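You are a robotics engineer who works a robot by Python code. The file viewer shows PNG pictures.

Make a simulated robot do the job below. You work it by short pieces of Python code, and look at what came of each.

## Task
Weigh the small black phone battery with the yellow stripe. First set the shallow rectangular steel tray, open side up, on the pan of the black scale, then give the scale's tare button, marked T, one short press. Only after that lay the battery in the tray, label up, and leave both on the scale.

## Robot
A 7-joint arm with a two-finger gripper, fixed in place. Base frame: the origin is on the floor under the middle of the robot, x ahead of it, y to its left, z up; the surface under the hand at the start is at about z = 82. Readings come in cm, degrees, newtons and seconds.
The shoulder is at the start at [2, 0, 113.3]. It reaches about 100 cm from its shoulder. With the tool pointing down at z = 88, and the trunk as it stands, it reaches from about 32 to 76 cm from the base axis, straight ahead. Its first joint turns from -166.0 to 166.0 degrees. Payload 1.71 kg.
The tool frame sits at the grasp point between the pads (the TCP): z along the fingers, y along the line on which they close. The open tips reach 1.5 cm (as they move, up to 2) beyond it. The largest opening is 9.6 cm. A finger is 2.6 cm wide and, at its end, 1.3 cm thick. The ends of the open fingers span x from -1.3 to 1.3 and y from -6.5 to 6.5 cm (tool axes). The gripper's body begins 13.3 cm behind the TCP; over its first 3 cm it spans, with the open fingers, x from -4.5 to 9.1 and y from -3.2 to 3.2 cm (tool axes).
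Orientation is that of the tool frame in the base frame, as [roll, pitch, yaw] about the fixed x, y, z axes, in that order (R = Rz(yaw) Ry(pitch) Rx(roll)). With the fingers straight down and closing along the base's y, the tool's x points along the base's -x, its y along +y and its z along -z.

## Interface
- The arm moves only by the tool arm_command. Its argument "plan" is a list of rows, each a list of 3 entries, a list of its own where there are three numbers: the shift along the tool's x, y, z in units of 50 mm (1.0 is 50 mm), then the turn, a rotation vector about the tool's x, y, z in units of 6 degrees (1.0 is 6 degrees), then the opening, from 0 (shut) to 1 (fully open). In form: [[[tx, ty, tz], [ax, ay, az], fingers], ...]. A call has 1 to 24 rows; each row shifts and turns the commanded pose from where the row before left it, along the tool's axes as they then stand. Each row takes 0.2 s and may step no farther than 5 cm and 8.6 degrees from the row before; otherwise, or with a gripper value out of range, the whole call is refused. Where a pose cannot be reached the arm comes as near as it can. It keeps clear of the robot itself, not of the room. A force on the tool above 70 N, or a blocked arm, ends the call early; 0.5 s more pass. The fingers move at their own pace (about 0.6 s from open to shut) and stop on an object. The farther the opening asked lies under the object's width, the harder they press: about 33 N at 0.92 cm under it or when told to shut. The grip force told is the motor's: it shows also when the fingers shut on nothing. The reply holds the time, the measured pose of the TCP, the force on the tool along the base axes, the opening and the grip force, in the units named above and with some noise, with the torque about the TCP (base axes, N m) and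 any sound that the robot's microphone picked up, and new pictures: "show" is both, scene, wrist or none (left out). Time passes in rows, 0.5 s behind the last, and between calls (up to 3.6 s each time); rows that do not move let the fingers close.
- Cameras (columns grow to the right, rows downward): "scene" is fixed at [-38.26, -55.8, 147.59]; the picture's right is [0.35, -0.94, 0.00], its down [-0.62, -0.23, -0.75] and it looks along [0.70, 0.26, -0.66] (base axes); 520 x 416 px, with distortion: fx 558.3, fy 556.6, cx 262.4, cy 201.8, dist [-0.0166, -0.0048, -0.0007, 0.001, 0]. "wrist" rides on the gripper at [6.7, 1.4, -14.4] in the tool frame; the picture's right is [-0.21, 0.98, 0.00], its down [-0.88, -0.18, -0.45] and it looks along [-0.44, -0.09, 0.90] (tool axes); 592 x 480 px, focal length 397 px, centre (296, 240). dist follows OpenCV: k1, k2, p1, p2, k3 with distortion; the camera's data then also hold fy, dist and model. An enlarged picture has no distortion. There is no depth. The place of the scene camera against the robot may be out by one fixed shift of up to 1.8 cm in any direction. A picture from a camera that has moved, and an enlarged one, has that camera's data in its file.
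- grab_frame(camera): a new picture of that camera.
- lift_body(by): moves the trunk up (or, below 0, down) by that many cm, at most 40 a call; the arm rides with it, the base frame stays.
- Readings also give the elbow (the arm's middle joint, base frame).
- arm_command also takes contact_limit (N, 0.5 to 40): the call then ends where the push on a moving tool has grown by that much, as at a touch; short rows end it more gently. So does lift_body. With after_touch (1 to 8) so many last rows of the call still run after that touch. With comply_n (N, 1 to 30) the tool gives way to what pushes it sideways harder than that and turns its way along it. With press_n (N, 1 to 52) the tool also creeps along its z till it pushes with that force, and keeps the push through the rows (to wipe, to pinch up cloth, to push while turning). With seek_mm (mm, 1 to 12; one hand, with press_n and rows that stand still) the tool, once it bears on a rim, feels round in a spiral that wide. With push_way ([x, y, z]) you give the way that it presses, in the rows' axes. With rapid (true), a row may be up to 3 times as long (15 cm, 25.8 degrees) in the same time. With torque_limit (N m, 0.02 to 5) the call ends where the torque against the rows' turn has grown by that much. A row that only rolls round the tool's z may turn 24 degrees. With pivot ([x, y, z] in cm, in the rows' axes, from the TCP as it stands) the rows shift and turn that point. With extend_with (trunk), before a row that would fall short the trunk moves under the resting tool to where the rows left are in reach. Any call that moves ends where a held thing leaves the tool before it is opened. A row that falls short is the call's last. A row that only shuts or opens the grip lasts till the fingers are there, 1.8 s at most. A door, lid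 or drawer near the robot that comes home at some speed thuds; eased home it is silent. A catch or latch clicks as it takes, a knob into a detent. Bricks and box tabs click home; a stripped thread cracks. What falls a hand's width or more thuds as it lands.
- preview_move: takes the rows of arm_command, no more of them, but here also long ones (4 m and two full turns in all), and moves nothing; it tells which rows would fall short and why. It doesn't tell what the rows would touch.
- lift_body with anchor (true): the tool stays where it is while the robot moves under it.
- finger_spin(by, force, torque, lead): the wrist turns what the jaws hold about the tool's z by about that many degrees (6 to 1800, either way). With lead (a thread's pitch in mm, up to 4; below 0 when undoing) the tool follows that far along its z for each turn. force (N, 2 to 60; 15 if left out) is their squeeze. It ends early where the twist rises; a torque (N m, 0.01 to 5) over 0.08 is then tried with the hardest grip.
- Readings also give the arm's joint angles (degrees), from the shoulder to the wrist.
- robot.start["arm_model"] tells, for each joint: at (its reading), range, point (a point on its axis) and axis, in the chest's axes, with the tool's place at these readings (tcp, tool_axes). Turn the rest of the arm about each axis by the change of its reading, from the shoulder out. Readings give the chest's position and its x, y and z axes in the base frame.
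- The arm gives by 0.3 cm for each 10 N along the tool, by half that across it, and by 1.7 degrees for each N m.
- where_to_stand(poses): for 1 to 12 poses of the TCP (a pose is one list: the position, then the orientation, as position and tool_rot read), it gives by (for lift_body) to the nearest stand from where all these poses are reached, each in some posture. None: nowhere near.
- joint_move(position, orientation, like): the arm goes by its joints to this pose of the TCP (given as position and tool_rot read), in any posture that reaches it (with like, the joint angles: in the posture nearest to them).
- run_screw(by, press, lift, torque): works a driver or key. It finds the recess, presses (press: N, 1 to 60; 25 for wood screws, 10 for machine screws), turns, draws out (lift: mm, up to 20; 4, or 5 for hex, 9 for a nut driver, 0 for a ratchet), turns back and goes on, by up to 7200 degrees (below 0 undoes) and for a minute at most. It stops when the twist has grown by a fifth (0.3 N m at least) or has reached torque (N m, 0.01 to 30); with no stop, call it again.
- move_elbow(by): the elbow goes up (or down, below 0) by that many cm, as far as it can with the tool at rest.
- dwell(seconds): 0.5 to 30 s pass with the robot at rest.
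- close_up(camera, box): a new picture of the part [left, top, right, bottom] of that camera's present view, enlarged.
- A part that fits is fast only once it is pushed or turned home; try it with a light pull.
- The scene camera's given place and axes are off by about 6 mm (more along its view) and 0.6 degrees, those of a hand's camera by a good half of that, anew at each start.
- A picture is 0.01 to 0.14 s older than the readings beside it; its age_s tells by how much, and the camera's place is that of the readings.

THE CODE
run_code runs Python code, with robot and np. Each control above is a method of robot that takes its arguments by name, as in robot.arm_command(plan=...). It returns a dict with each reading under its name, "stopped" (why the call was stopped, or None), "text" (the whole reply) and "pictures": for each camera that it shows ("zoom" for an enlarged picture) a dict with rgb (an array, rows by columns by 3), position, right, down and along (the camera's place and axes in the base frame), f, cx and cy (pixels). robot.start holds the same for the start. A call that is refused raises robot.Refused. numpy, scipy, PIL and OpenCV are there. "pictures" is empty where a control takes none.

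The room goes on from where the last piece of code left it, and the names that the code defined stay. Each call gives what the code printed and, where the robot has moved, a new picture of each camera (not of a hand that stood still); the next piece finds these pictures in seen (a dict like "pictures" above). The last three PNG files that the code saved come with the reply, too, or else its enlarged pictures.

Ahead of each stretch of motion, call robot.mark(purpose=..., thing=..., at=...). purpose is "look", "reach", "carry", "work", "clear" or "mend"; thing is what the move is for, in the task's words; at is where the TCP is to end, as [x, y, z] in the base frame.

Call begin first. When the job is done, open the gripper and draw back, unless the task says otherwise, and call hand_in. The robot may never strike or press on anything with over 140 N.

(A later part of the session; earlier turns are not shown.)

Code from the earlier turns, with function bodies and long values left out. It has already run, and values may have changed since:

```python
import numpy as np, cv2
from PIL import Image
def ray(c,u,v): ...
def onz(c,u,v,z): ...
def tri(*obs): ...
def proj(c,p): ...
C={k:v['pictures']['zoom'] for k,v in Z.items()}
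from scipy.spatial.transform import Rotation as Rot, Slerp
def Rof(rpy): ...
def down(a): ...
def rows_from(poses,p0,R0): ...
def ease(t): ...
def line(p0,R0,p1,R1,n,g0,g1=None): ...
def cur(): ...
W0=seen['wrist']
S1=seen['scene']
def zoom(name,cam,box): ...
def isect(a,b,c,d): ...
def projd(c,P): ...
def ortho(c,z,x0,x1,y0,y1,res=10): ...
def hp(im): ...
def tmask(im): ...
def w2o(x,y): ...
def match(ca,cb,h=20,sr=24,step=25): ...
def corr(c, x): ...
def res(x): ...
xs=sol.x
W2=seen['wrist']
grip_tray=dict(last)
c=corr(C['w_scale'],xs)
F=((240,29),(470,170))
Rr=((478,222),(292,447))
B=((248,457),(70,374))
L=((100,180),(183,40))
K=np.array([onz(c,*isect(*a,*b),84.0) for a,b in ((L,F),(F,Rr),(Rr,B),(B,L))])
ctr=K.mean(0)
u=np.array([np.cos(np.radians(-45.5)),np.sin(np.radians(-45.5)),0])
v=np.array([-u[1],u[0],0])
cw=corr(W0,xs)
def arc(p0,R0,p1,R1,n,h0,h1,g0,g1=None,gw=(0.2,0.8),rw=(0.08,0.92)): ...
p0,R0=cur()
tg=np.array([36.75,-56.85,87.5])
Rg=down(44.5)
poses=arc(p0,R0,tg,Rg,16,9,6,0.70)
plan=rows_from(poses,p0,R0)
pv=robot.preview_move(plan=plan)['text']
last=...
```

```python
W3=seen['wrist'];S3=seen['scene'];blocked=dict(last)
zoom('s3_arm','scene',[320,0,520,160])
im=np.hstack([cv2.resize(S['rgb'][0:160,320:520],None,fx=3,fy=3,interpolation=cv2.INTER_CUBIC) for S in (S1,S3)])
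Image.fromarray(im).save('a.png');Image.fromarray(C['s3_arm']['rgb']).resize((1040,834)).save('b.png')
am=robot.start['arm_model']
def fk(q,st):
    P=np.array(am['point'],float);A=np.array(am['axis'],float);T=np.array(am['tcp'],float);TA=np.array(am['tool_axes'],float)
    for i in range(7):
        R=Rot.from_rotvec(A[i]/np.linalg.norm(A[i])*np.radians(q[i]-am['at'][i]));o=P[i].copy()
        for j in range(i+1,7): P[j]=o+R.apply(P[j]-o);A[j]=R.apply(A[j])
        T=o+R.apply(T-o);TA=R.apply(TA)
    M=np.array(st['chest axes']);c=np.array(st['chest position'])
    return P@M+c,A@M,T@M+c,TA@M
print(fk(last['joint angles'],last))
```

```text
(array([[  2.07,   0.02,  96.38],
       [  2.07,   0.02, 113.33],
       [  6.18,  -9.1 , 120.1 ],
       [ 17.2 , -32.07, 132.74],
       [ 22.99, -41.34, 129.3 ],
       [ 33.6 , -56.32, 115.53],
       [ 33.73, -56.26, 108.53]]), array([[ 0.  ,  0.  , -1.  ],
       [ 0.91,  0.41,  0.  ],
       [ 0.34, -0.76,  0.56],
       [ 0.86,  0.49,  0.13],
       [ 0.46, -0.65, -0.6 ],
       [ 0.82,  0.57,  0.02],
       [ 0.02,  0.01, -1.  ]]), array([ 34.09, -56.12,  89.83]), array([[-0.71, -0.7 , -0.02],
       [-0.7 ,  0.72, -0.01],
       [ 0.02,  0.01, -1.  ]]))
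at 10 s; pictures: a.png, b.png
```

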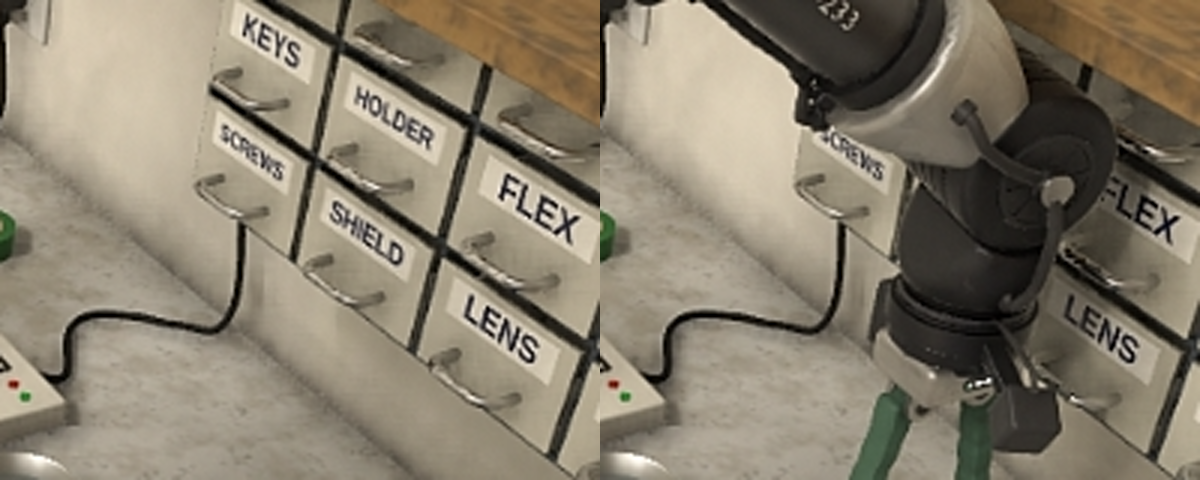

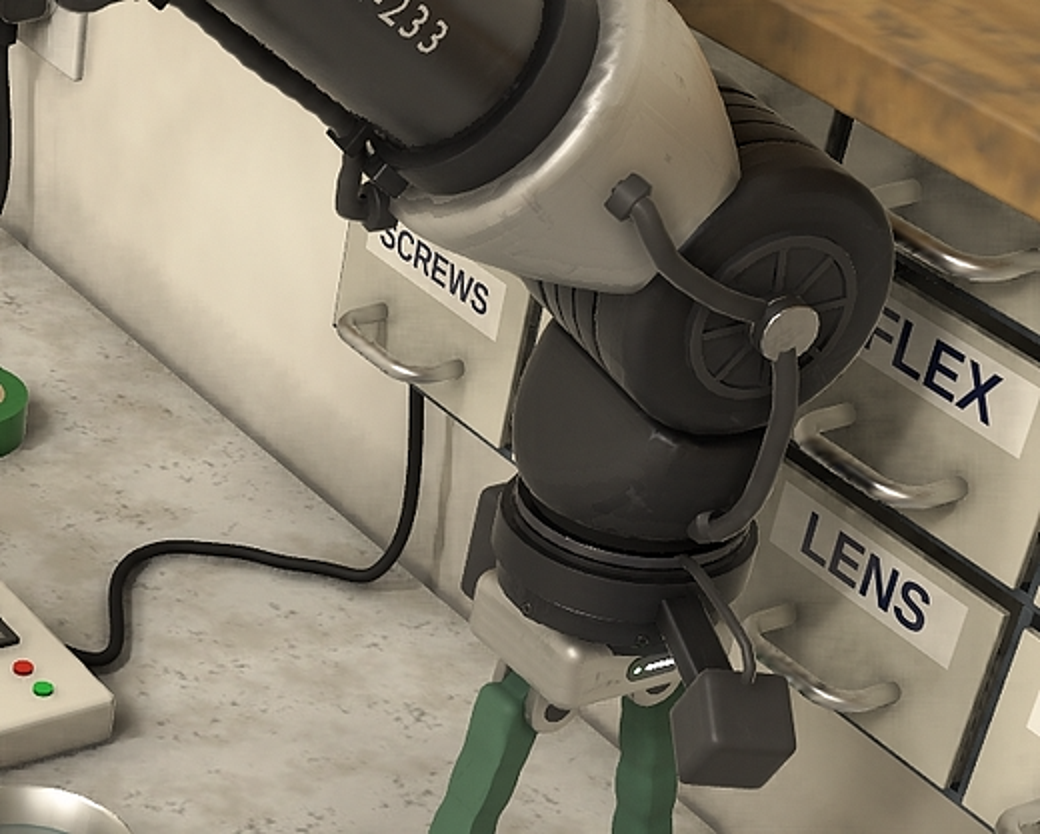

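```python
c=corr(C['s3_arm'],xs)
def onu(c,px,py,uu):
    o,d=ray(c,px,py);t=(uu-(o-ctr)@u)/(d@u);return o+t*d
def uvz(p): q=np.array(p)-ctr;return np.array([q@u,q@v,p[2]])
for uu in (0,2,3,4,5,6,8):
    print(uu,[uvz(onu(c,*p,uu)) for p in ((350,17.5),(520,111),(365,0),(520,76))])
p0,R0=cur()
wj=p0+R0.apply([0,0,-25.7]);print('tcp',uvz(p0),'wrist joint',uvz(wj),proj(c,wj)*2,'elbow',uvz(last['elbow']),'px per cm',2*c['f']/((wj-c['position'])@c['along']))
ax=np.array([0.82,0.57,0.02])
for s_ in (-3,-4,-5,-6,-7): print(s_,proj(c,wj+ax*s_)*2)
zoom('s3_top','scene',[400,0,487,70]);zoom('s3_far','scene',[200,0,340,112]);zoom('w3_T','wrist',[380,0,560,146])
```

```text
0 [array([  0.  ,   0.36, 120.17]), array([  0.  , -11.22, 120.24]), array([ -0.  ,  -0.37, 121.3 ]), array([ -0.  , -10.64, 121.61])]
2 [array([  2.  ,   2.47, 119.06]), array([  2.  ,  -9.56, 119.14]), array([  2.  ,   1.71, 120.24]), array([  2.  ,  -8.95, 120.56])]
3 [array([  3.  ,   3.53, 118.51]), array([  3.  ,  -8.72, 118.59]), array([  3.  ,   2.76, 119.71]), array([  3.  ,  -8.11, 120.04])]
4 [array([  4.  ,   4.59, 117.96]), array([  4.  ,  -7.89, 118.03]), array([  4.  ,   3.8 , 119.18]), array([  4.  ,  -7.27, 119.51])]
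5 [array([  5.  ,   5.65, 117.41]), array([  5.  ,  -7.06, 117.48]), array([  5.  ,   4.84, 118.65]), array([  5.  ,  -6.43, 118.99])]
6 [array([  6.  ,   6.7 , 116.85]), array([  6.  ,  -6.23, 116.93]), array([  6.  ,   5.89, 118.12]), array([  6.  ,  -5.58, 118.47])]
8 [array([  8.  ,   8.82, 115.75]), array([  8.  ,  -4.57, 115.83]), array([  8.  ,   7.97, 117.06]), array([  8.  ,  -3.9 , 117.42])]
tcp [ 0.03 -0.36 89.25] wrist joint [  0.21  -0.54 114.95] [682.87 245.43] elbow [-29.79   3.24 132.59] px per cm 38.82437517851303
-3 [741.6  299.93]
-4 [761.96 318.82]
-5 [782.72 338.09]
-6 [803.92 357.75]
-7 [825.54 377.82]
at 10 s; pictures: 030_zoom.png, 031_zoom.png, 032_zoom.png
```

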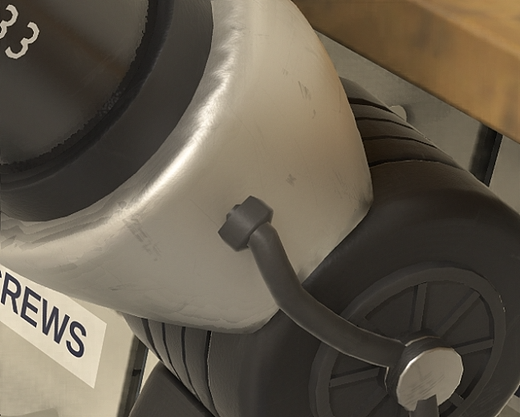

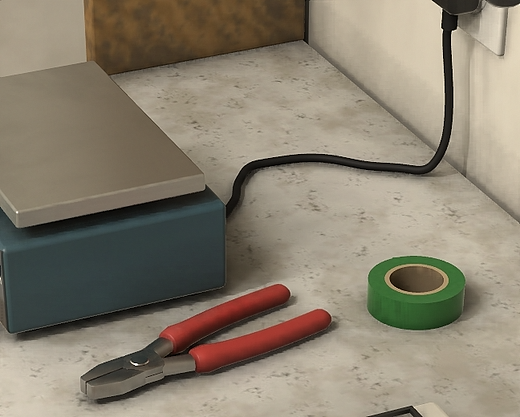

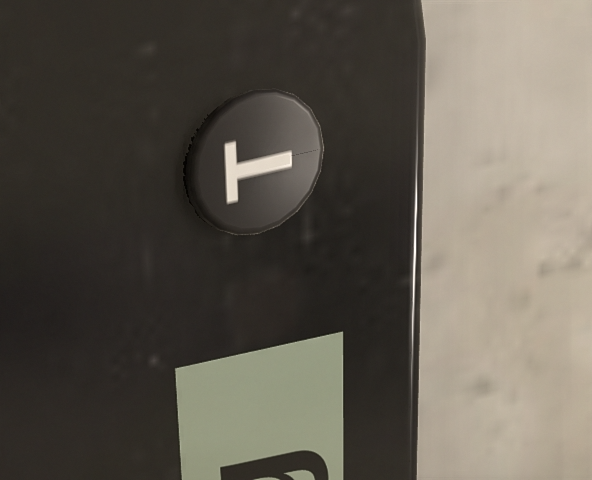

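```python
c=corr(C['s3_far'],xs)
print('panel',uvz(onz(c,305,40,82)),uvz(onz(c,93,78,82)))
for a,b,d in [((255,166),(231,87),(182,301)),((343,331),(290,92),(135,279)),((175,368),(264,130),(172,266))]:
    print(tri((corr(C['w3_T'],xs),a),(corr(C['w_scale'],xs),b),(corr(C['s_scale'],xs),d)))
print(robot.grab_frame(camera='scene')['text'])
```

```text
panel [20.03 91.65 82.  ] [ 1.89 91.73 82.  ]
(array([ 25.94, -53.7 ,  83.99]), [0.09, 0.09, 0.0])
(array([ 26.82, -51.07,  83.82]), [0.08, 0.09, 0.03])
(array([ 28.5 , -52.75,  83.79]), [0.08, 0.13, 0.07])
taken
at 10 s; pictures: none, as the robot has not moved
```

```python
p0,R0=cur()
def P_(uu,vv,z): q=ctr+u*uu+v*vv;return np.array([q[0],q[1],z])
Rg=down(44.5);a=P_(-0.5,-0.2,86.7)
sl=Slerp([0,1],Rot.concatenate([R0,Rg]))
poses=[(p0+(a-p0)*s,sl(s),0.70) for s in (0.2,0.4,0.6,0.8,1.0)]+[(P_(-0.5,-0.2,z),Rg,0.70) for z in (86.4,86.2,86.0,85.85,85.7,85.55,85.4,85.25)]
robot.mark(purpose='carry',thing='shallow rectangular steel tray',at=list(map(float,P_(-0.5,-0.2,85.8))))
last=robot.arm_command(plan=rows_from(poses,p0,R0),contact_limit=3.0);print(last['text'])
```

```text
t: 12.6
position: [35.49, -55.74, 85.89]
tool_rot: [-179.7, 0.1, -135.6]
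wrist_force: [-0.6, 0.6, 0.4]
wrist_torque: [0.01, 0.06, 0.0]
finger_gap: 7.48
finger_force: 19.8
joint angles: [65.4, 57.9, 8.9, 73.9, -8.8, 48.2, -99.2]
elbow: [17.61, -32.58, 131.39]
joints allow a turn about the tool's z of: [310.0, -100.0]
the forearm leant on something, up to 8 N
trunk travel left (down, up): [-21.2, 17.4]
chest position: [1.93, 0.04, 113.27]
chest axes: [[0.9999, 0.0, -0.0166], [0.0, 1.0, 0.0001], [0.0166, -0.0001, 0.9999]]
stops so far: 1
stopped in row 12: the force on the tool changed by as much as was asked; the commanded pose now lies on the row's line, as far along as the tool got
at 13 s; pictures: scene, wrist
```

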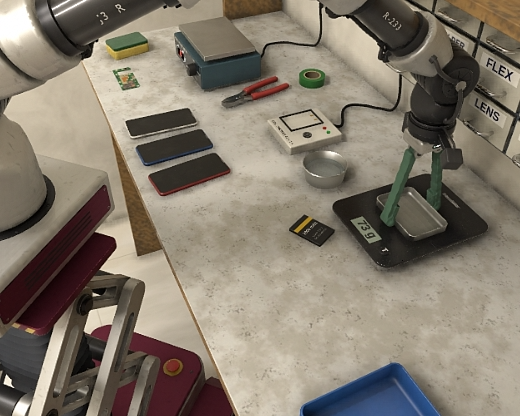

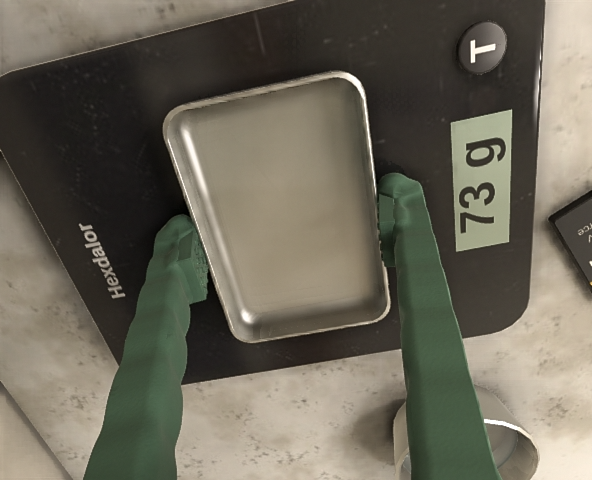

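```python
W4=seen['wrist'];S4=seen['scene'];placed=dict(last)
zoom('s4_top','scene',[400,0,487,70]);zoom('s4_tray','scene',[345,165,465,261]);zoom('w4_T','wrist',[400,0,580,146])
print(uvz(last['position']))
```

```text
[-0.17 -0.04 85.89]
at 13 s; pictures: 036_zoom.png, 037_zoom.png, 038_zoom.png
```

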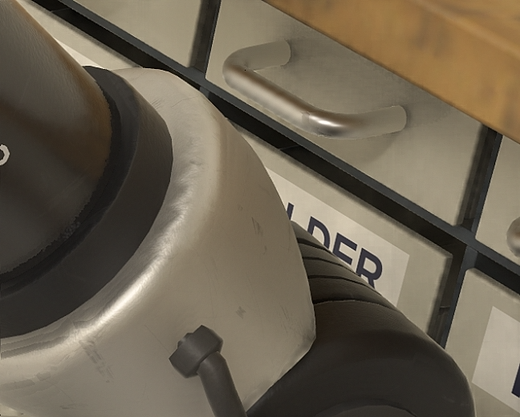

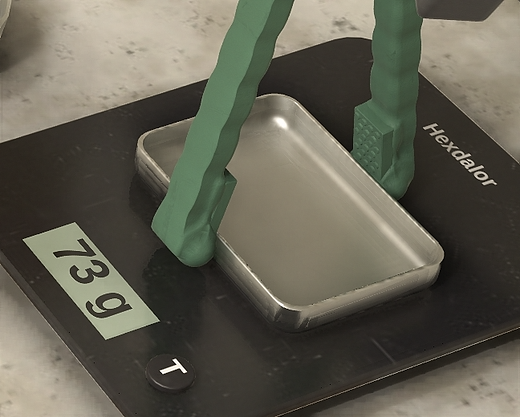

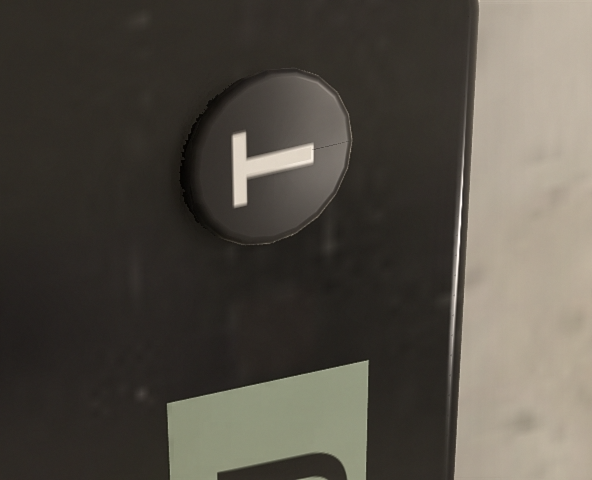

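```python
from scipy.interpolate import PchipInterpolator
Tb=tri((corr(C['w4_T'],xs),(270,157)),(corr(C['w3_T'],xs),(257,162)),(corr(C['w_scale'],xs),(231,86)),(corr(C['s4_tray'],xs),(171,371)),(corr(W2,xs),(36,476)))
print(Tb,onz(corr(C['w4_T'],xs),270,157,84.05),onz(C['w4_T'],270,157,84.05))
Tb=Tb[0]
def spline(way,n):
    way=np.array(way,float);d=np.r_[0,np.cumsum(np.linalg.norm(np.diff(way[:,:3],axis=0),axis=1))];f=PchipInterpolator(d/d[-1],way)
    out=[]
    for i in range(1,n+1):
        w=f(ease(i/n));out.append((w[:3],down(w[3]),w[4]))
    return out
p0,R0=cur();tu,tv,_=uvz(Tb)
way=[[*p0,44.5,1.0],[*P_(-0.45,-0.3,87.3),44.5,1.0],[*P_(-1.3,-0.9,88.0),44,1.0],[*P_(-4,-2.8,89.0),36,0.65],[*P_(-7,-4.8,89.0),23,0.1],[Tb[0],Tb[1],88.0,20,0.0]]
poses=spline(way,12)
plan=rows_from(poses,p0,R0)
pv=robot.preview_move(plan=plan)['text'];print(pv)
if 'every row' in pv:
    robot.mark(purpose='clear',thing='shallow rectangular steel tray',at=list(map(float,p0)))
    last=robot.arm_command(plan=[[[0,0,0],[0,0,0],1.0]]);print(last['text'])
    p0,R0=cur()
    robot.mark(purpose='reach',thing="scale's tare button, marked T",at=[float(Tb[0]),float(Tb[1]),88.0])
    last=robot.arm_command(plan=rows_from(poses,p0,R0));print(last['text'])
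```

```text
(array([ 25.85, -53.7 ,  83.94]), [0.06, 0.12, 0.05, 0.06, 0.14]) [ 25.83 -53.69  84.05] [ 26.02 -53.69  84.05]
every row is in reach
t: 13.2
position: [35.35, -55.9, 86.03]
tool_rot: [-179.8, 0.0, -135.6]
wrist_force: [-0.3, -0.5, 0.8]
mean force: [0.15, 0.11, 0.03]
wrist_torque: [0.0, 0.0, 0.0]
finger_gap: 9.6
finger_force: 0.0
joint angles: [65.4, 57.8, 8.9, 73.9, -8.9, 48.2, -99.2]
elbow: [17.41, -32.59, 131.5]
joints allow a turn about the tool's z of: [310.0, -100.0]
trunk travel left (down, up): [-21.2, 17.4]
chest position: [1.94, 0.04, 113.28]
chest axes: [[0.9999, 0.0, -0.0166], [0.0, 1.0, 0.0001], [0.0166, -0.0001, 0.9999]]
stops so far: 1
t: 16.1
position: [25.91, -53.46, 87.88]
tool_rot: [-179.9, 0.2, -159.9]
wrist_force: [-0.1, -0.5, -0.3]
wrist_torque: [0.01, -0.01, 0.01]
finger_gap: 0.0
finger_force: 29.4
joint angles: [70.2, 48.5, 3.9, 90.5, -2.8, 40.5, -85.7]
elbow: [13.19, -30.66, 136.96]
joints allow a turn about the tool's z of: [300.0, -130.0]
trunk travel left (down, up): [-21.2, 17.4]
chest position: [1.94, 0.04, 113.28]
chest axes: [[0.9999, 0.0, -0.0166], [0.0, 1.0, 0.0], [0.0166, 0.0, 0.9999]]
stops so far: 1
at 16 s; pictures: scene, wrist
```

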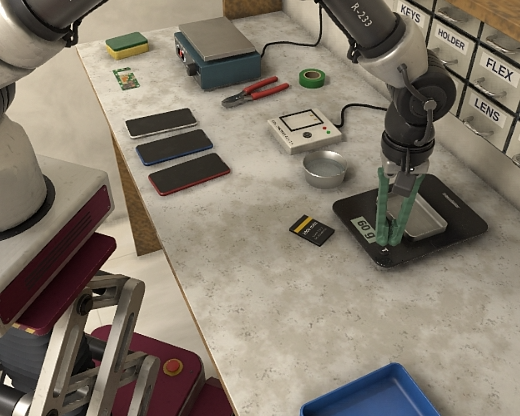

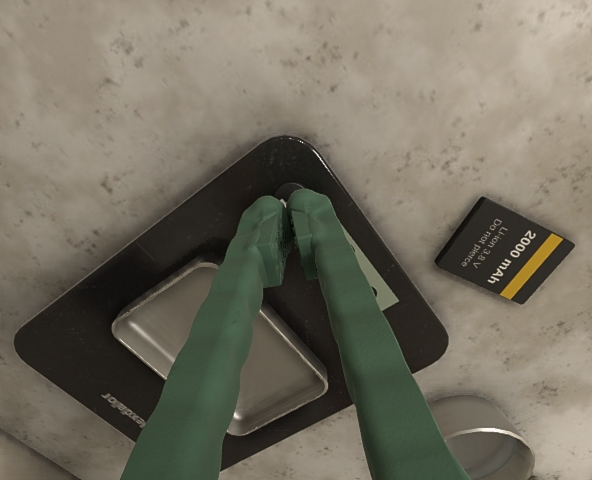

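```python
W5=seen['wrist'];S5=seen['scene']
zoom('w5_bat','wrist',[425,185,585,315]);zoom('w5_tray','wrist',[100,250,340,445])
zoom('s5_T','scene',[345,200,432,270]);zoom('w5_T','wrist',[220,160,360,274])
p0,R0=cur()
for nm in ('s5_T','w5_T'):
    c=corr(C[nm],xs);print(nm,'T',proj(c,Tb),'tip',proj(c,p0+R0.apply([0,0,2.0])),'tcp',proj(c,p0),'tipfront',proj(c,p0+R0.apply([1.3,0,1.5])))
```

```text
s5_T T [236.37 302.68] tip [238.35 247.78] tcp [249.36 193.93] tipfront [248.98 270.05]
w5_T T [299.31 165.75] tip [319.55 238.79] tcp [320.54 319.48] tipfront [293.23 141.67]
at 16 s; pictures: 044_zoom.png, 045_zoom.png, 046_zoom.png
```

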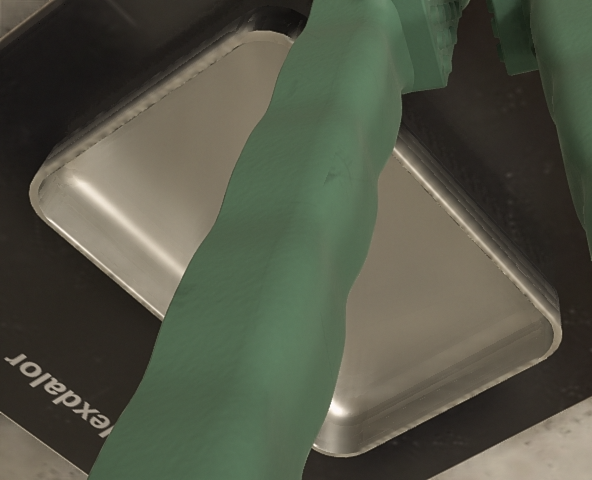

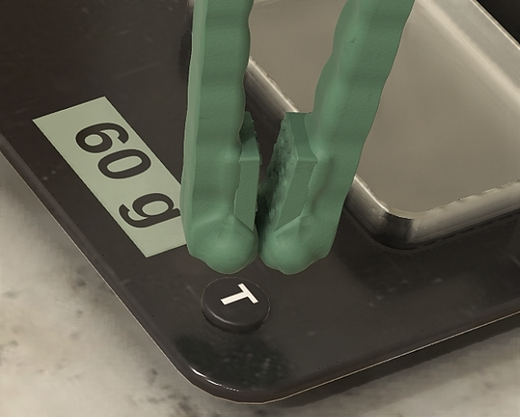

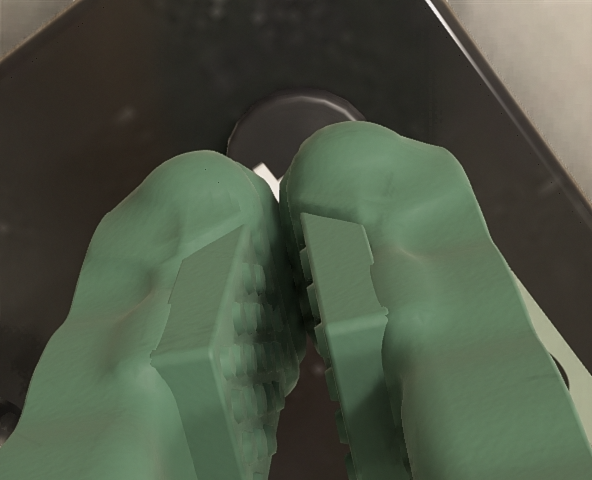

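```python
robot.mark(purpose='work',thing="scale's tare button, marked T",at=[float(Tb[0]),float(Tb[1]),85.8])
dz=[0.4,0.45,0.35]+[0.18]*9+[-0.9,-1.3]
last=robot.arm_command(plan=[[[0,0,d/5],[0,0,0],0.0] for d in dz],contact_limit=4.0,after_touch=2);print(last['text'])
zoom('s6_T','scene',[345,200,432,270]);
```

```text
t: 19.4
position: [25.8, -53.51, 88.1]
tool_rot: [-179.8, 0.2, -159.9]
wrist_force: [-0.1, 1.1, 0.1]
wrist_torque: [0.0, -0.05, -0.04]
finger_gap: 0.0
finger_force: 28.6
joint angles: [70.4, 48.4, 4.0, 90.7, -2.9, 40.5, -85.7]
elbow: [13.22, -30.86, 137.26]
joints allow a turn about the tool's z of: [300.0, -130.0]
a touch in row 11; it went on from row 13
trunk travel left (down, up): [-21.2, 17.4]
chest position: [1.94, 0.04, 113.28]
chest axes: [[0.9999, 0.0, -0.0166], [0.0, 1.0, 0.0], [0.0166, 0.0, 0.9999]]
heard: click
stops so far: 1
at 19 s; pictures: scene, wrist, 048_zoom.png
```

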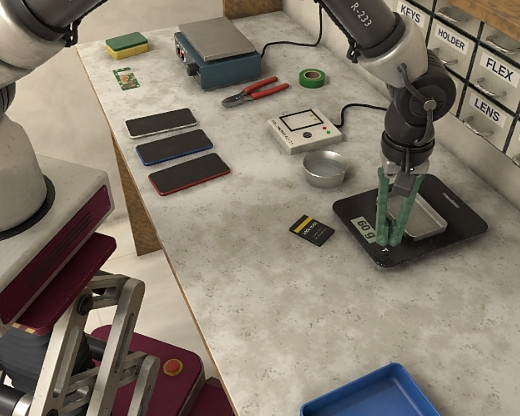

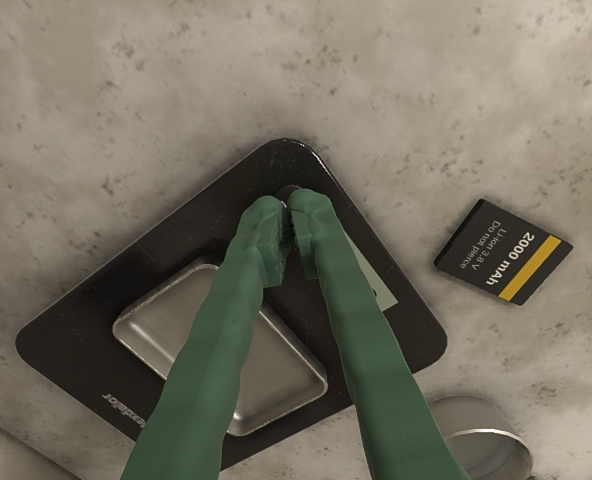

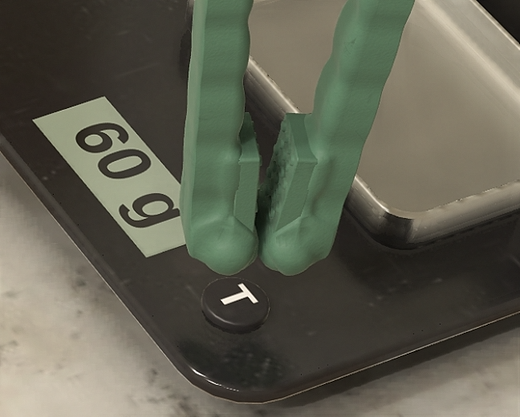

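```python
last=robot.dwell(seconds=1.0);print(last['text'])
zoom('s7_T','scene',[345,200,432,270]);
```

```text
t: 20.4
position: [25.83, -53.5, 88.1]
tool_rot: [-179.8, 0.2, -159.8]
wrist_force: [0.2, 0.3, 0.5]
mean force: [0.17, 0.24, 0.43]
wrist_torque: [0.05, 0.02, 0.06]
finger_gap: 0.0
finger_force: 28.8
joint angles: [70.4, 48.4, 4.0, 90.6, -2.9, 40.5, -85.7]
elbow: [13.22, -30.86, 137.26]
trunk travel left (down, up): [-21.2, 17.4]
chest position: [1.93, 0.04, 113.28]
chest axes: [[0.9999, 0.0, -0.0165], [0.0, 1.0, 0.0], [0.0165, 0.0, 0.9999]]
stops so far: 1
at 20 s; pictures: scene, wrist, 051_zoom.png
```

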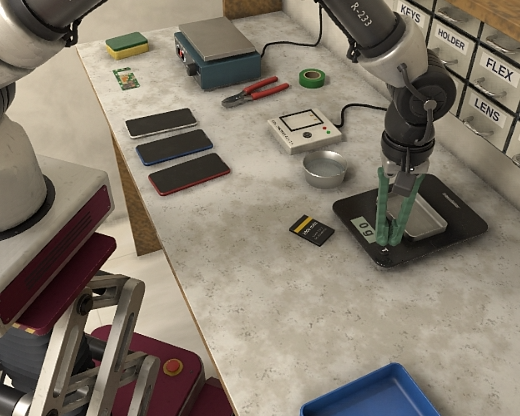

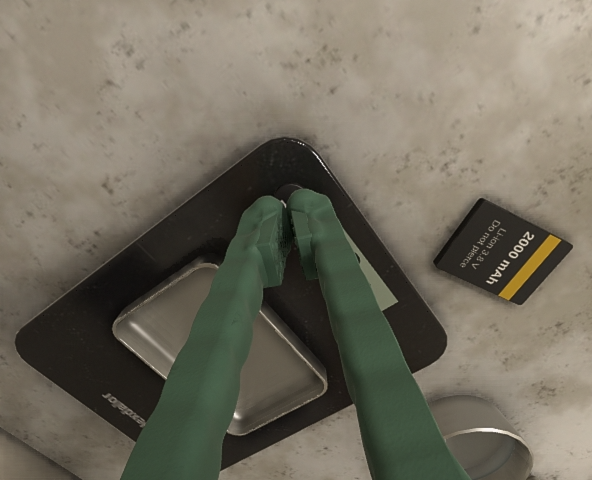

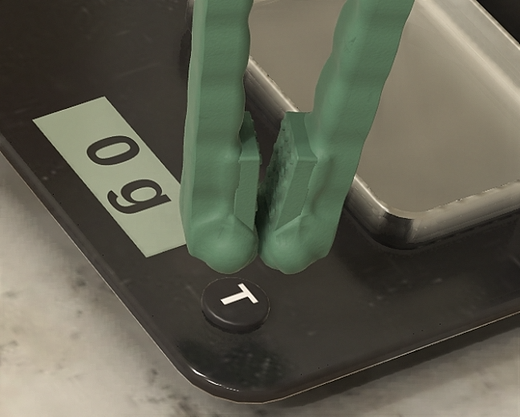

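```python
Image.fromarray(C['w5_bat']['rgb']).save('a.png')
im=ortho(corr(W5,xs),82.55,18,48,-52,-30,res=25);Image.fromarray(im).save('b.png')
for nm,ps in (('w_bat',[(152,123),(487,155),(442,377),(122,347)]),('w1_bat',[(140,76),(565,214),(439,432),(25,307)]),('s_bat',[(298,298),(113,198),(205,114),(388,208)])):
    P=np.array([onz(corr(C[nm],xs),*p,82.55) for p in ps]);print(nm,P.mean(0),[np.linalg.norm(P[i]-P[(i+1)%4]).round(2) for i in range(4)],[np.degrees(np.arctan2(*(P[(i+1)%4]-P[i])[[1,0]])).round(1) for i in range(4)])
```

```text
w_bat [ 27.98 -41.13  82.55] [np.float64(6.4), np.float64(4.56), np.float64(6.39), np.float64(4.54)] [np.float64(72.4), np.float64(-17.7), np.float64(-107.8), np.float64(162.5)]
w1_bat [ 27.98 -41.08  82.55] [np.float64(6.3), np.float64(4.62), np.float64(6.43), np.float64(4.62)] [np.float64(72.3), np.float64(-17.0), np.float64(-107.6), np.float64(161.4)]
s_bat [ 28.02 -41.1   82.55] [np.float64(6.38), np.float64(4.54), np.float64(6.37), np.float64(4.56)] [np.float64(71.8), np.float64(-18.1), np.float64(-108.0), np.float64(162.0)]
at 20 s; pictures: a.png, b.png
```

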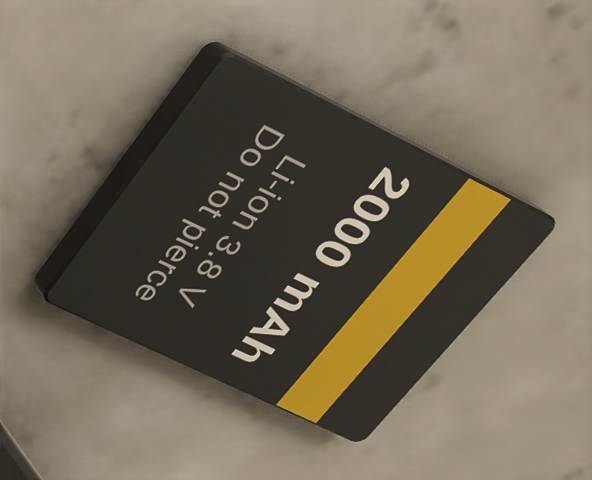

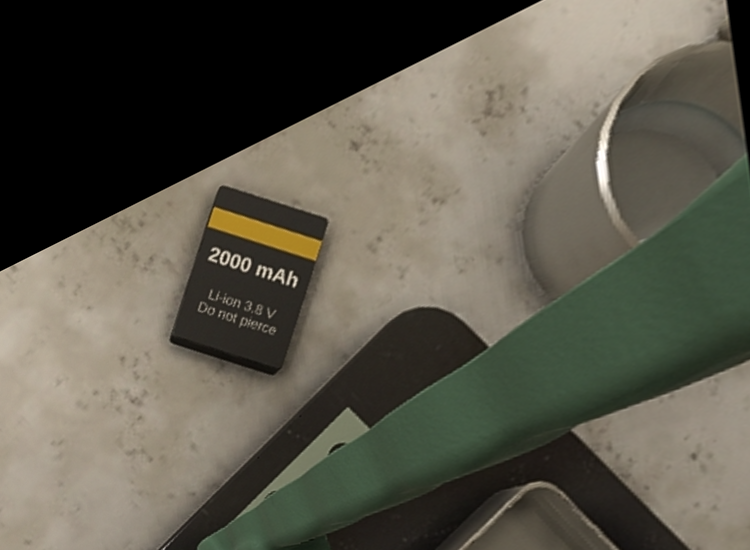

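```python
p0,R0=cur()
Rb=down(-17.7);gb=7.8/9.6
poses=arc(p0,R0,[28.03,-41.05,86.6],Rb,11,1.5,4,0.0,gb,gw=(0.1,0.8))
plan=rows_from(poses,p0,R0)
pv=robot.preview_move(plan=plan)['text'];print(pv,max(np.linalg.norm(r[1]) for r in plan)*6)
if 'every row' in pv:
    robot.mark(purpose='reach',thing='small black phone battery with the yellow stripe',at=[28.03,-41.05,83.8])
    last=robot.arm_command(plan=plan);print(last['text'])
    zoom('w8','wrist',[130,100,450,360]);zoom('s8','scene',[260,170,370,258])
```

```text
every row is in reach 6.421223066252594
t: 23.0
position: [28.12, -40.99, 86.46]
tool_rot: [-179.9, -0.6, 162.1]
wrist_force: [-0.7, -0.7, 0.4]
wrist_torque: [0.0, 0.03, 0.06]
finger_gap: 7.71
finger_force: 0.0
joint angles: [55.0, 41.1, -5.4, 112.6, 9.0, 26.5, -49.2]
elbow: [18.68, -24.07, 141.08]
joints allow a turn about the tool's z of: [270.0, -190.0]
trunk travel left (down, up): [-21.2, 17.4]
chest position: [1.94, 0.04, 113.28]
chest axes: [[0.9999, 0.0, -0.0166], [0.0, 1.0, 0.0001], [0.0166, -0.0001, 0.9999]]
stops so far: 1
at 23 s; pictures: scene, wrist, 055_zoom.png, 056_zoom.png
```

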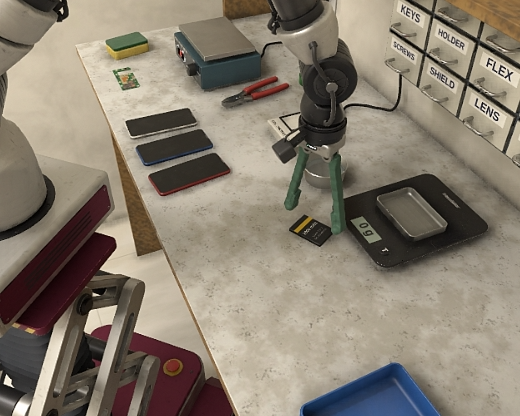

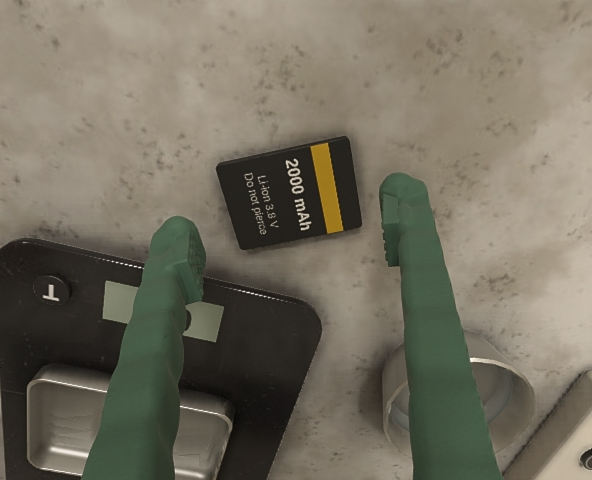

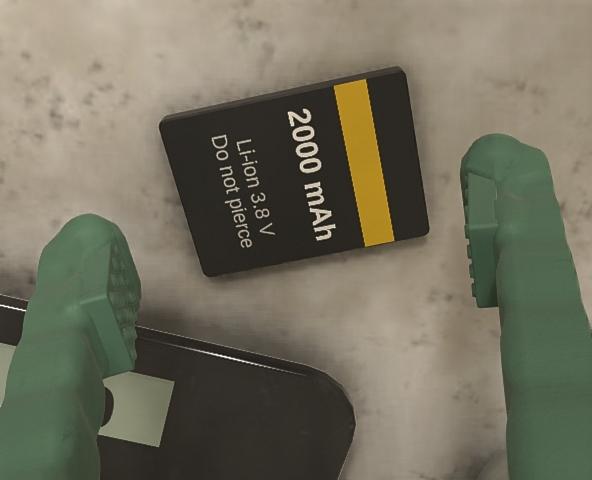

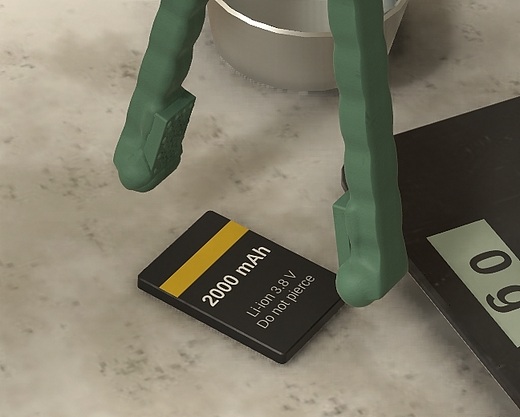

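```python
def rect(c,ps,z):
    P=np.array([onz(c,*p,z) for p in ps]);print(P.mean(0),[float(np.linalg.norm(P[i]-P[(i+1)%4]).round(2)) for i in range(4)],[float(np.degrees(np.arctan2(*(P[(i+1)%4]-P[i])[[1,0]])).round(1)) for i in range(4)]);return P
def intool(p,st): return Rof(st['tool_rot']).inv().apply(np.array(p)-st['position'])
L=((107,130),(217,440));Tp=((135,74),(385,22));Rr=((435,60),(478,398));B=((260,464),(452,432))
k2=[isect(*L,*Tp),isect(*Tp,*Rr),isect(*Rr,*B),isect(*B,*L)]
P=rect(corr(C['w2_tray'],xs),k2,83.55);print('tray in tool',intool(P.mean(0),grip_tray));tit=intool(P.mean(0),grip_tray)
print('tray placed',np.array(placed['position'])+Rof(placed['tool_rot']).apply(tit))
P=rect(corr(C['w8'],xs),[(158,122),(405,69),(430,235),(205,279)],82.55);print('bat in tool',intool(P.mean(0),last))
zoom('s8_tray','scene',[368,178,455,248]);
```

```text
[  9.52 -40.83  83.55] [7.38, 10.87, 7.34, 10.93] [106.0, 17.0, -73.5, -162.8]
tray in tool [ 0.35 -0.21  0.44]
tray placed [ 35.39 -56.14  85.45]
[ 27.74 -40.92  82.55] [6.31, 4.55, 6.33, 4.56] [72.2, -17.9, -107.7, 161.8]
bat in tool [ 0.34 -0.04  3.91]
at 23 s; pictures: 058_zoom.png
```

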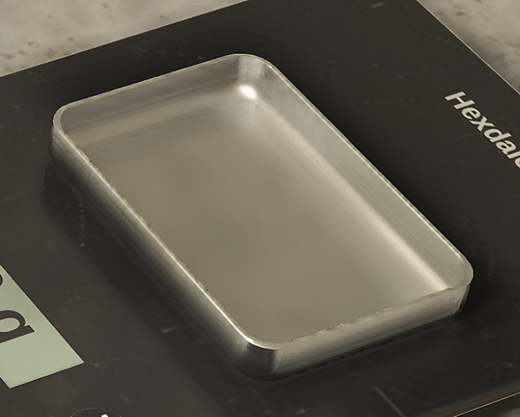

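```python
robot.mark(purpose='reach',thing='small black phone battery with the yellow stripe',at=[27.95,-40.85,83.7])
plan=[[[0.04/5,0.02/5,0.44/5],[0,0,0],gb]]*5+[[[0,0,0.16/5],[0,0,0],gb]]*8
last=robot.arm_command(plan=plan,contact_limit=3.0);print(last['text'])
touch=dict(last)
if last['stopped'] and last['position'][2]<84.0:
    gh=5.6/9.6
    last=robot.arm_command(plan=[[[0,0,0],[0,0,0],gh]]*2);print(last['text'])
zoom('w9','wrist',[130,100,450,360]);zoom('s9','scene',[268,190,355,260]);
```

```text
t: 25.8
position: [27.83, -40.92, 83.71]
tool_rot: [-179.9, -0.6, 162.1]
wrist_force: [0.2, 0.2, -0.9]
wrist_torque: [0.02, -0.01, 0.05]
finger_gap: 7.71
finger_force: 0.2
joint angles: [56.0, 44.2, -4.5, 112.8, 9.1, 23.1, -49.7]
elbow: [18.94, -25.62, 139.47]
joints allow a turn about the tool's z of: [270.0, -190.0]
trunk travel left (down, up): [-21.2, 17.4]
chest position: [1.94, 0.04, 113.28]
chest axes: [[0.9999, 0.0, -0.0166], [0.0, 1.0, 0.0001], [0.0166, -0.0001, 0.9999]]
stops so far: 1
stopped in row 11: the force on the tool changed by as much as was asked; the commanded pose now lies on the row's line, as far along as the tool got
t: 26.6
position: [27.82, -40.83, 84.29]
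tool_rot: [179.3, -0.1, 162.1]
wrist_force: [-0.7, 2.0, 14.1]
mean force: [0.13, 1.07, 10.04]
wrist_torque: [0.5, -0.12, 0.02]
finger_gap: 5.81
finger_force: 6.1
joint angles: [57.1, 43.7, -3.6, 112.6, 9.3, 24.2, -50.4]
elbow: [18.49, -26.01, 139.6]
joints allow a turn about the tool's z of: [270.0, -190.0]
trunk travel left (down, up): [-21.2, 17.4]
chest position: [1.8, 0.06, 113.24]
chest axes: [[0.9999, 0.0, -0.016], [0.0, 1.0, -0.0006], [0.016, 0.0006, 0.9999]]
stops so far: 1
at 27 s; pictures: scene, wrist, 061_zoom.png, 062_zoom.png
```

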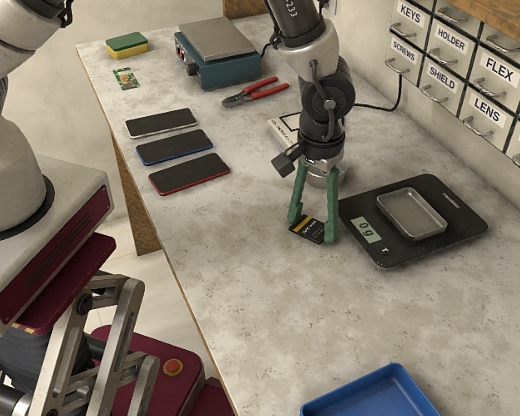

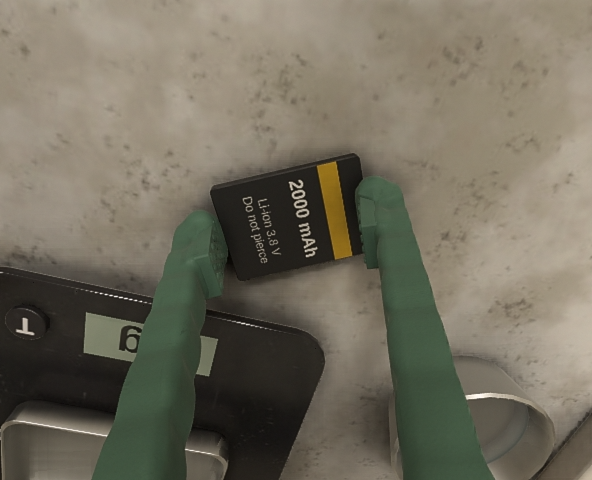

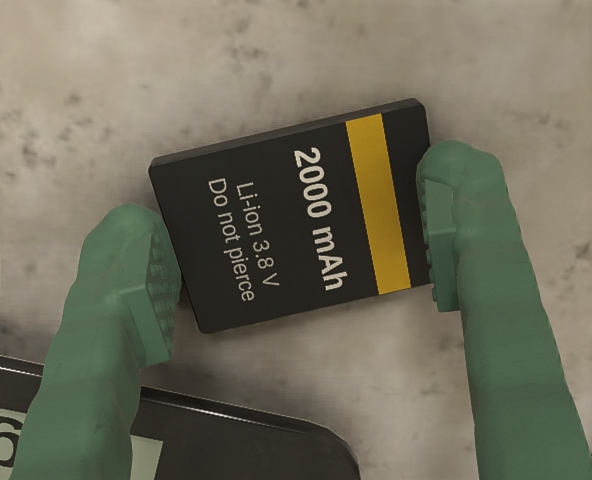

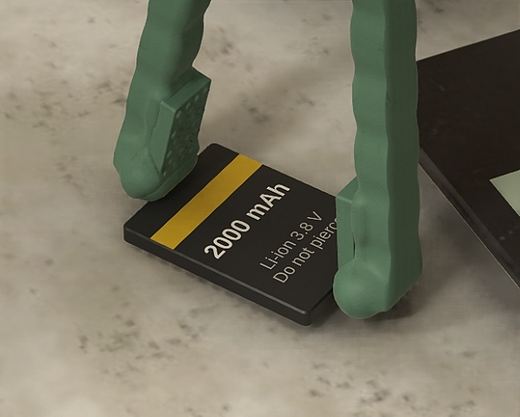

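```python
robot.mark(purpose='mend',thing='small black phone battery with the yellow stripe',at=[27.85,-40.8,83.6])
go=7.5/9.6
last=robot.arm_command(plan=[[[0,0,0],[0,0,0],go]]*2);print(last['text'])
zoom('w10','wrist',[130,100,450,360]);zoom('s10','scene',[268,190,355,260]);
# battery thickness
c=corr(C['s9'],xs);t=onz(c,305,314,82.5)
for h in (0.4,0.5,0.6): print(h,proj(c,t-[0,0,h]))
c=corr(C['w1_bat'],xs);t=onz(c,446,181,82.5)
for h in (0.4,0.5,0.6): print(h,proj(c,t-[0.05,0,h]))
```

```text
t: 28.8
position: [28.01, -40.72, 84.43]
tool_rot: [179.2, 0.0, 162.3]
wrist_force: [0.5, 0.3, 0.6]
mean force: [0.08, 0.04, 0.15]
wrist_torque: [0.01, 0.0, 0.01]
finger_gap: 7.47
finger_force: 0.0
joint angles: [57.0, 43.4, -3.5, 112.9, 9.4, 24.1, -50.4]
elbow: [18.33, -25.33, 139.97]
joints allow a turn about the tool's z of: [270.0, -190.0]
trunk travel left (down, up): [-21.2, 17.4]
chest position: [1.88, 0.09, 113.17]
chest axes: [[0.9999, 0.0, -0.0166], [0.0, 1.0, 0.0], [0.0166, 0.0, 0.9999]]
stops so far: 1
0.4 [304.22 323.88]
0.5 [303.98 326.39]
0.6 [303.74 328.9 ]
0.4 [446.48 157.98]
0.5 [446.49 152.93]
0.6 [446.5  147.92]
at 29 s; pictures: scene, wrist, 065_zoom.png, 066_zoom.png
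```

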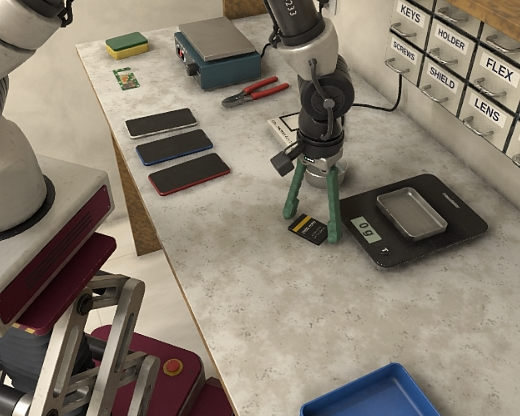

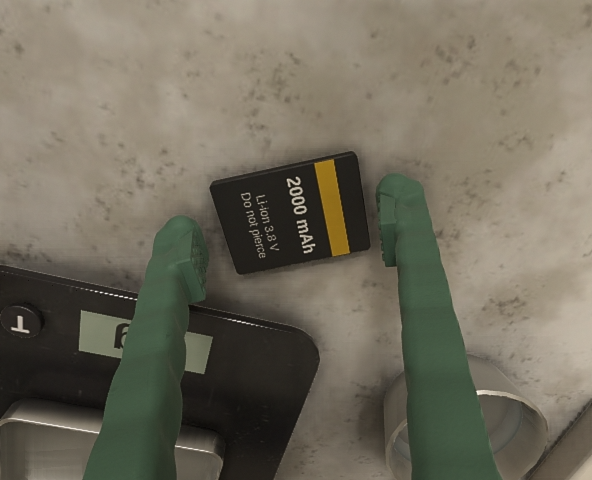

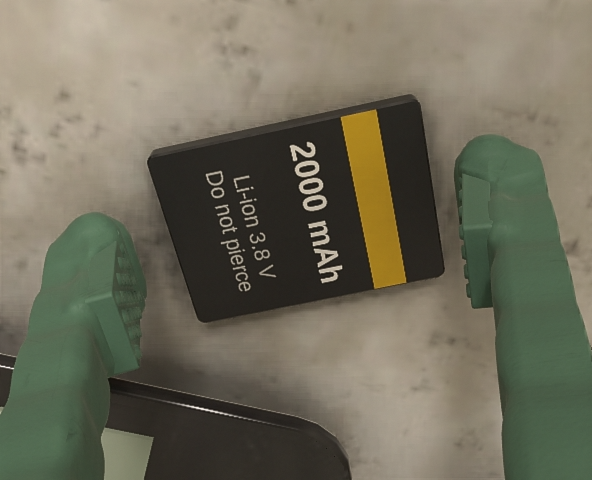

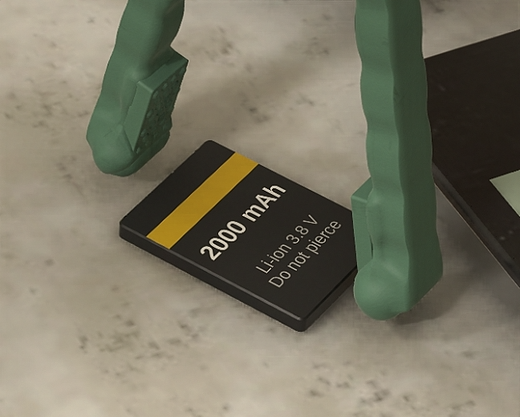

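```python
def crop(nm,box,k=4,gam=0.7):
    a=C[nm]['rgb'][box[1]:box[3],box[0]:box[2]].astype(np.float32)/255
    a=np.clip(a*1.5,0,1)**gam
    return cv2.resize((a*255).astype(np.uint8),None,fx=k,fy=k,interpolation=cv2.INTER_CUBIC)
Image.fromarray(np.vstack([np.hstack([crop('s10',(70,40,220,200)),crop('s9',(90,65,240,225))]),np.hstack([crop('s10',(310,175,460,335)),crop('s9',(285,175,435,335))])])).save('a.png')
P=rect(corr(C['w10'],xs),[(146,158),(419,99),(445,275),(199,324)],82.5);print('bat in tool',intool(P.mean(0),last))
```

```text
[ 28.01 -40.76  82.5 ] [6.4, 4.57, 6.42, 4.58] [72.5, -17.5, -107.4, 162.2]
bat in tool [-0.01 -0.06  1.93]
at 29 s; pictures: a.png
```

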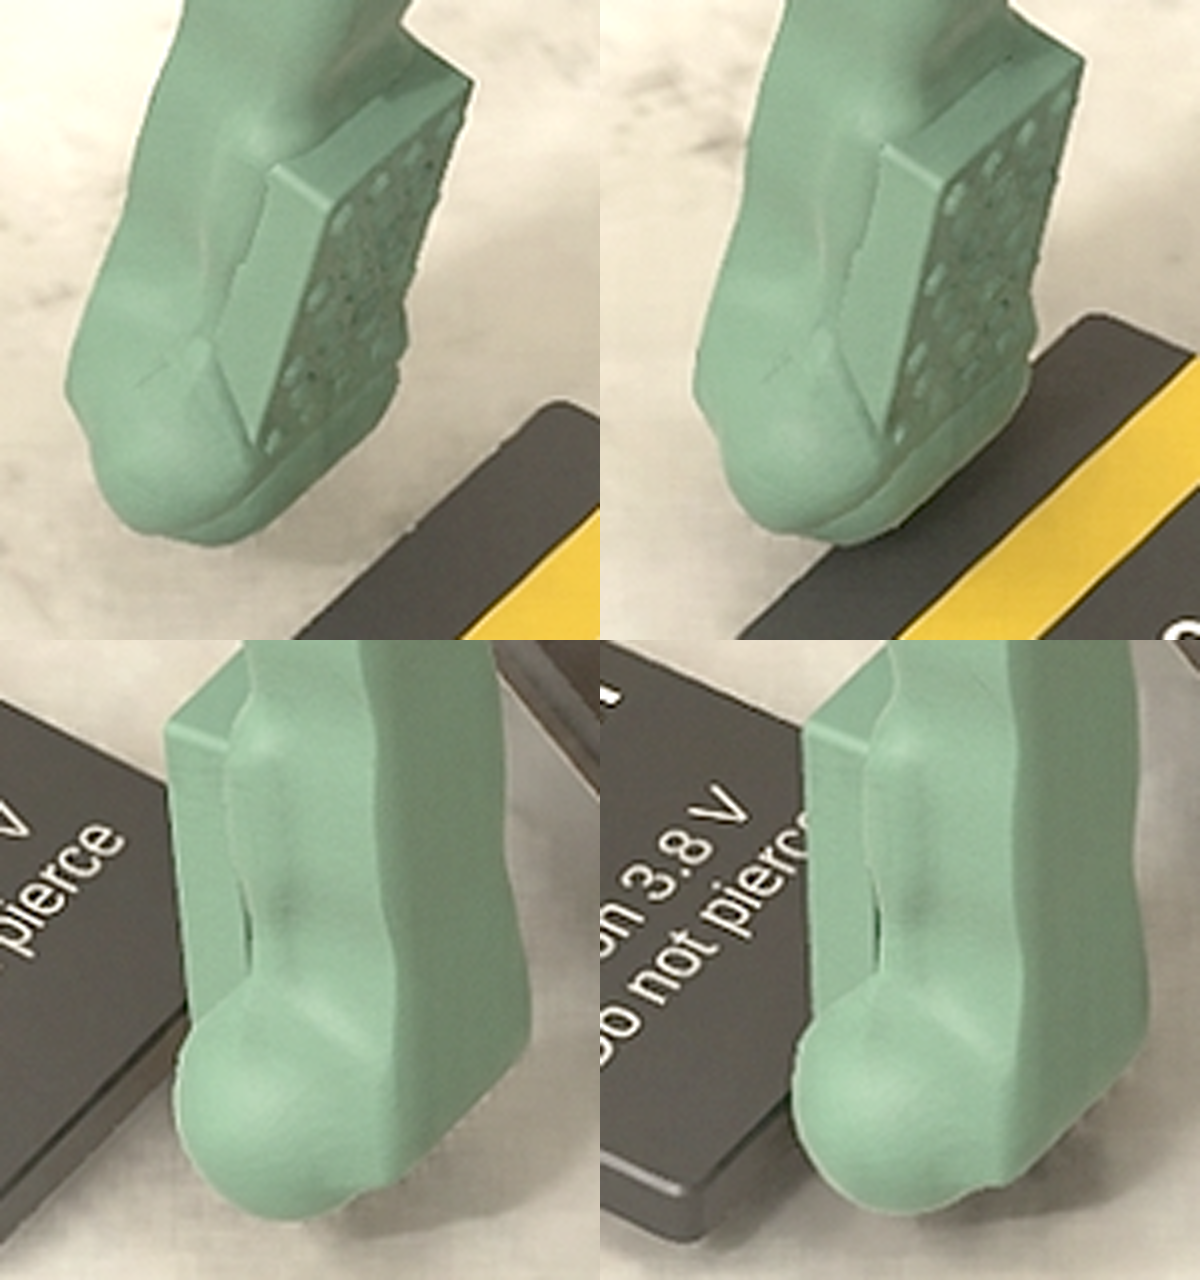

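```python
p0,R0=cur()
robot.mark(purpose='mend',thing='small black phone battery with the yellow stripe',at=[28.03,-40.65,83.6])
rv=(R0.inv()*down(-17.6)).as_rotvec(degrees=True)/6
plan=[[[0,0.05/5,0.25/5],[float(x/2) for x in rv],go]]*2+[[[0,0,0],[0,0,0],go]]*3
last=robot.arm_command(plan=plan,press_n=5);print(last['text'])
if last['position'][2]<83.85:
    gh=5.95/9.6
    last=robot.arm_command(plan=[[[0,0,0],[0,0,0],g/9.6] for g in (7.1,6.7,6.33,5.95,5.95)],press_n=5);print(last['text'])
zoom('w11','wrist',[130,100,450,360]);zoom('s11','scene',[268,190,355,260]);
```

```text
t: 29.9
position: [27.86, -40.66, 83.79]
tool_rot: [-179.6, -0.1, 162.3]
wrist_force: [-1.0, 0.0, 5.6]
mean force: [-0.9, 0.06, 6.1]
wrist_torque: [0.21, -0.06, 0.04]
finger_gap: 7.47
finger_force: 0.2
joint angles: [55.8, 44.0, -4.3, 113.6, 9.0, 22.2, -49.5]
elbow: [18.94, -25.17, 139.89]
joints allow a turn about the tool's z of: [270.0, -190.0]
trunk travel left (down, up): [-21.2, 17.4]
chest position: [1.85, 0.11, 113.17]
chest axes: [[0.9999, 0.0, -0.0163], [0.0, 1.0, -0.0001], [0.0163, 0.0001, 0.9999]]
stops so far: 1
t: 31.2
position: [28.15, -40.44, 84.15]
tool_rot: [-179.7, -0.1, 162.3]
wrist_force: [0.0, 2.0, 10.2]
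mean force: [0.86, 3.4, 8.66]
wrist_torque: [0.37, -0.14, 0.04]
finger_gap: 6.06
finger_force: 4.1
joint angles: [55.7, 43.5, -4.3, 113.6, 9.0, 22.8, -49.4]
elbow: [18.84, -25.42, 139.83]
joints allow a turn about the tool's z of: [270.0, -190.0]
trunk travel left (down, up): [-21.2, 17.4]
chest position: [1.85, 0.14, 113.17]
chest axes: [[0.9999, 0.0, -0.0163], [0.0, 1.0, -0.0004], [0.0163, 0.0004, 0.9999]]
stops so far: 1
at 31 s; pictures: scene, wrist, 070_zoom.png, 071_zoom.png
```

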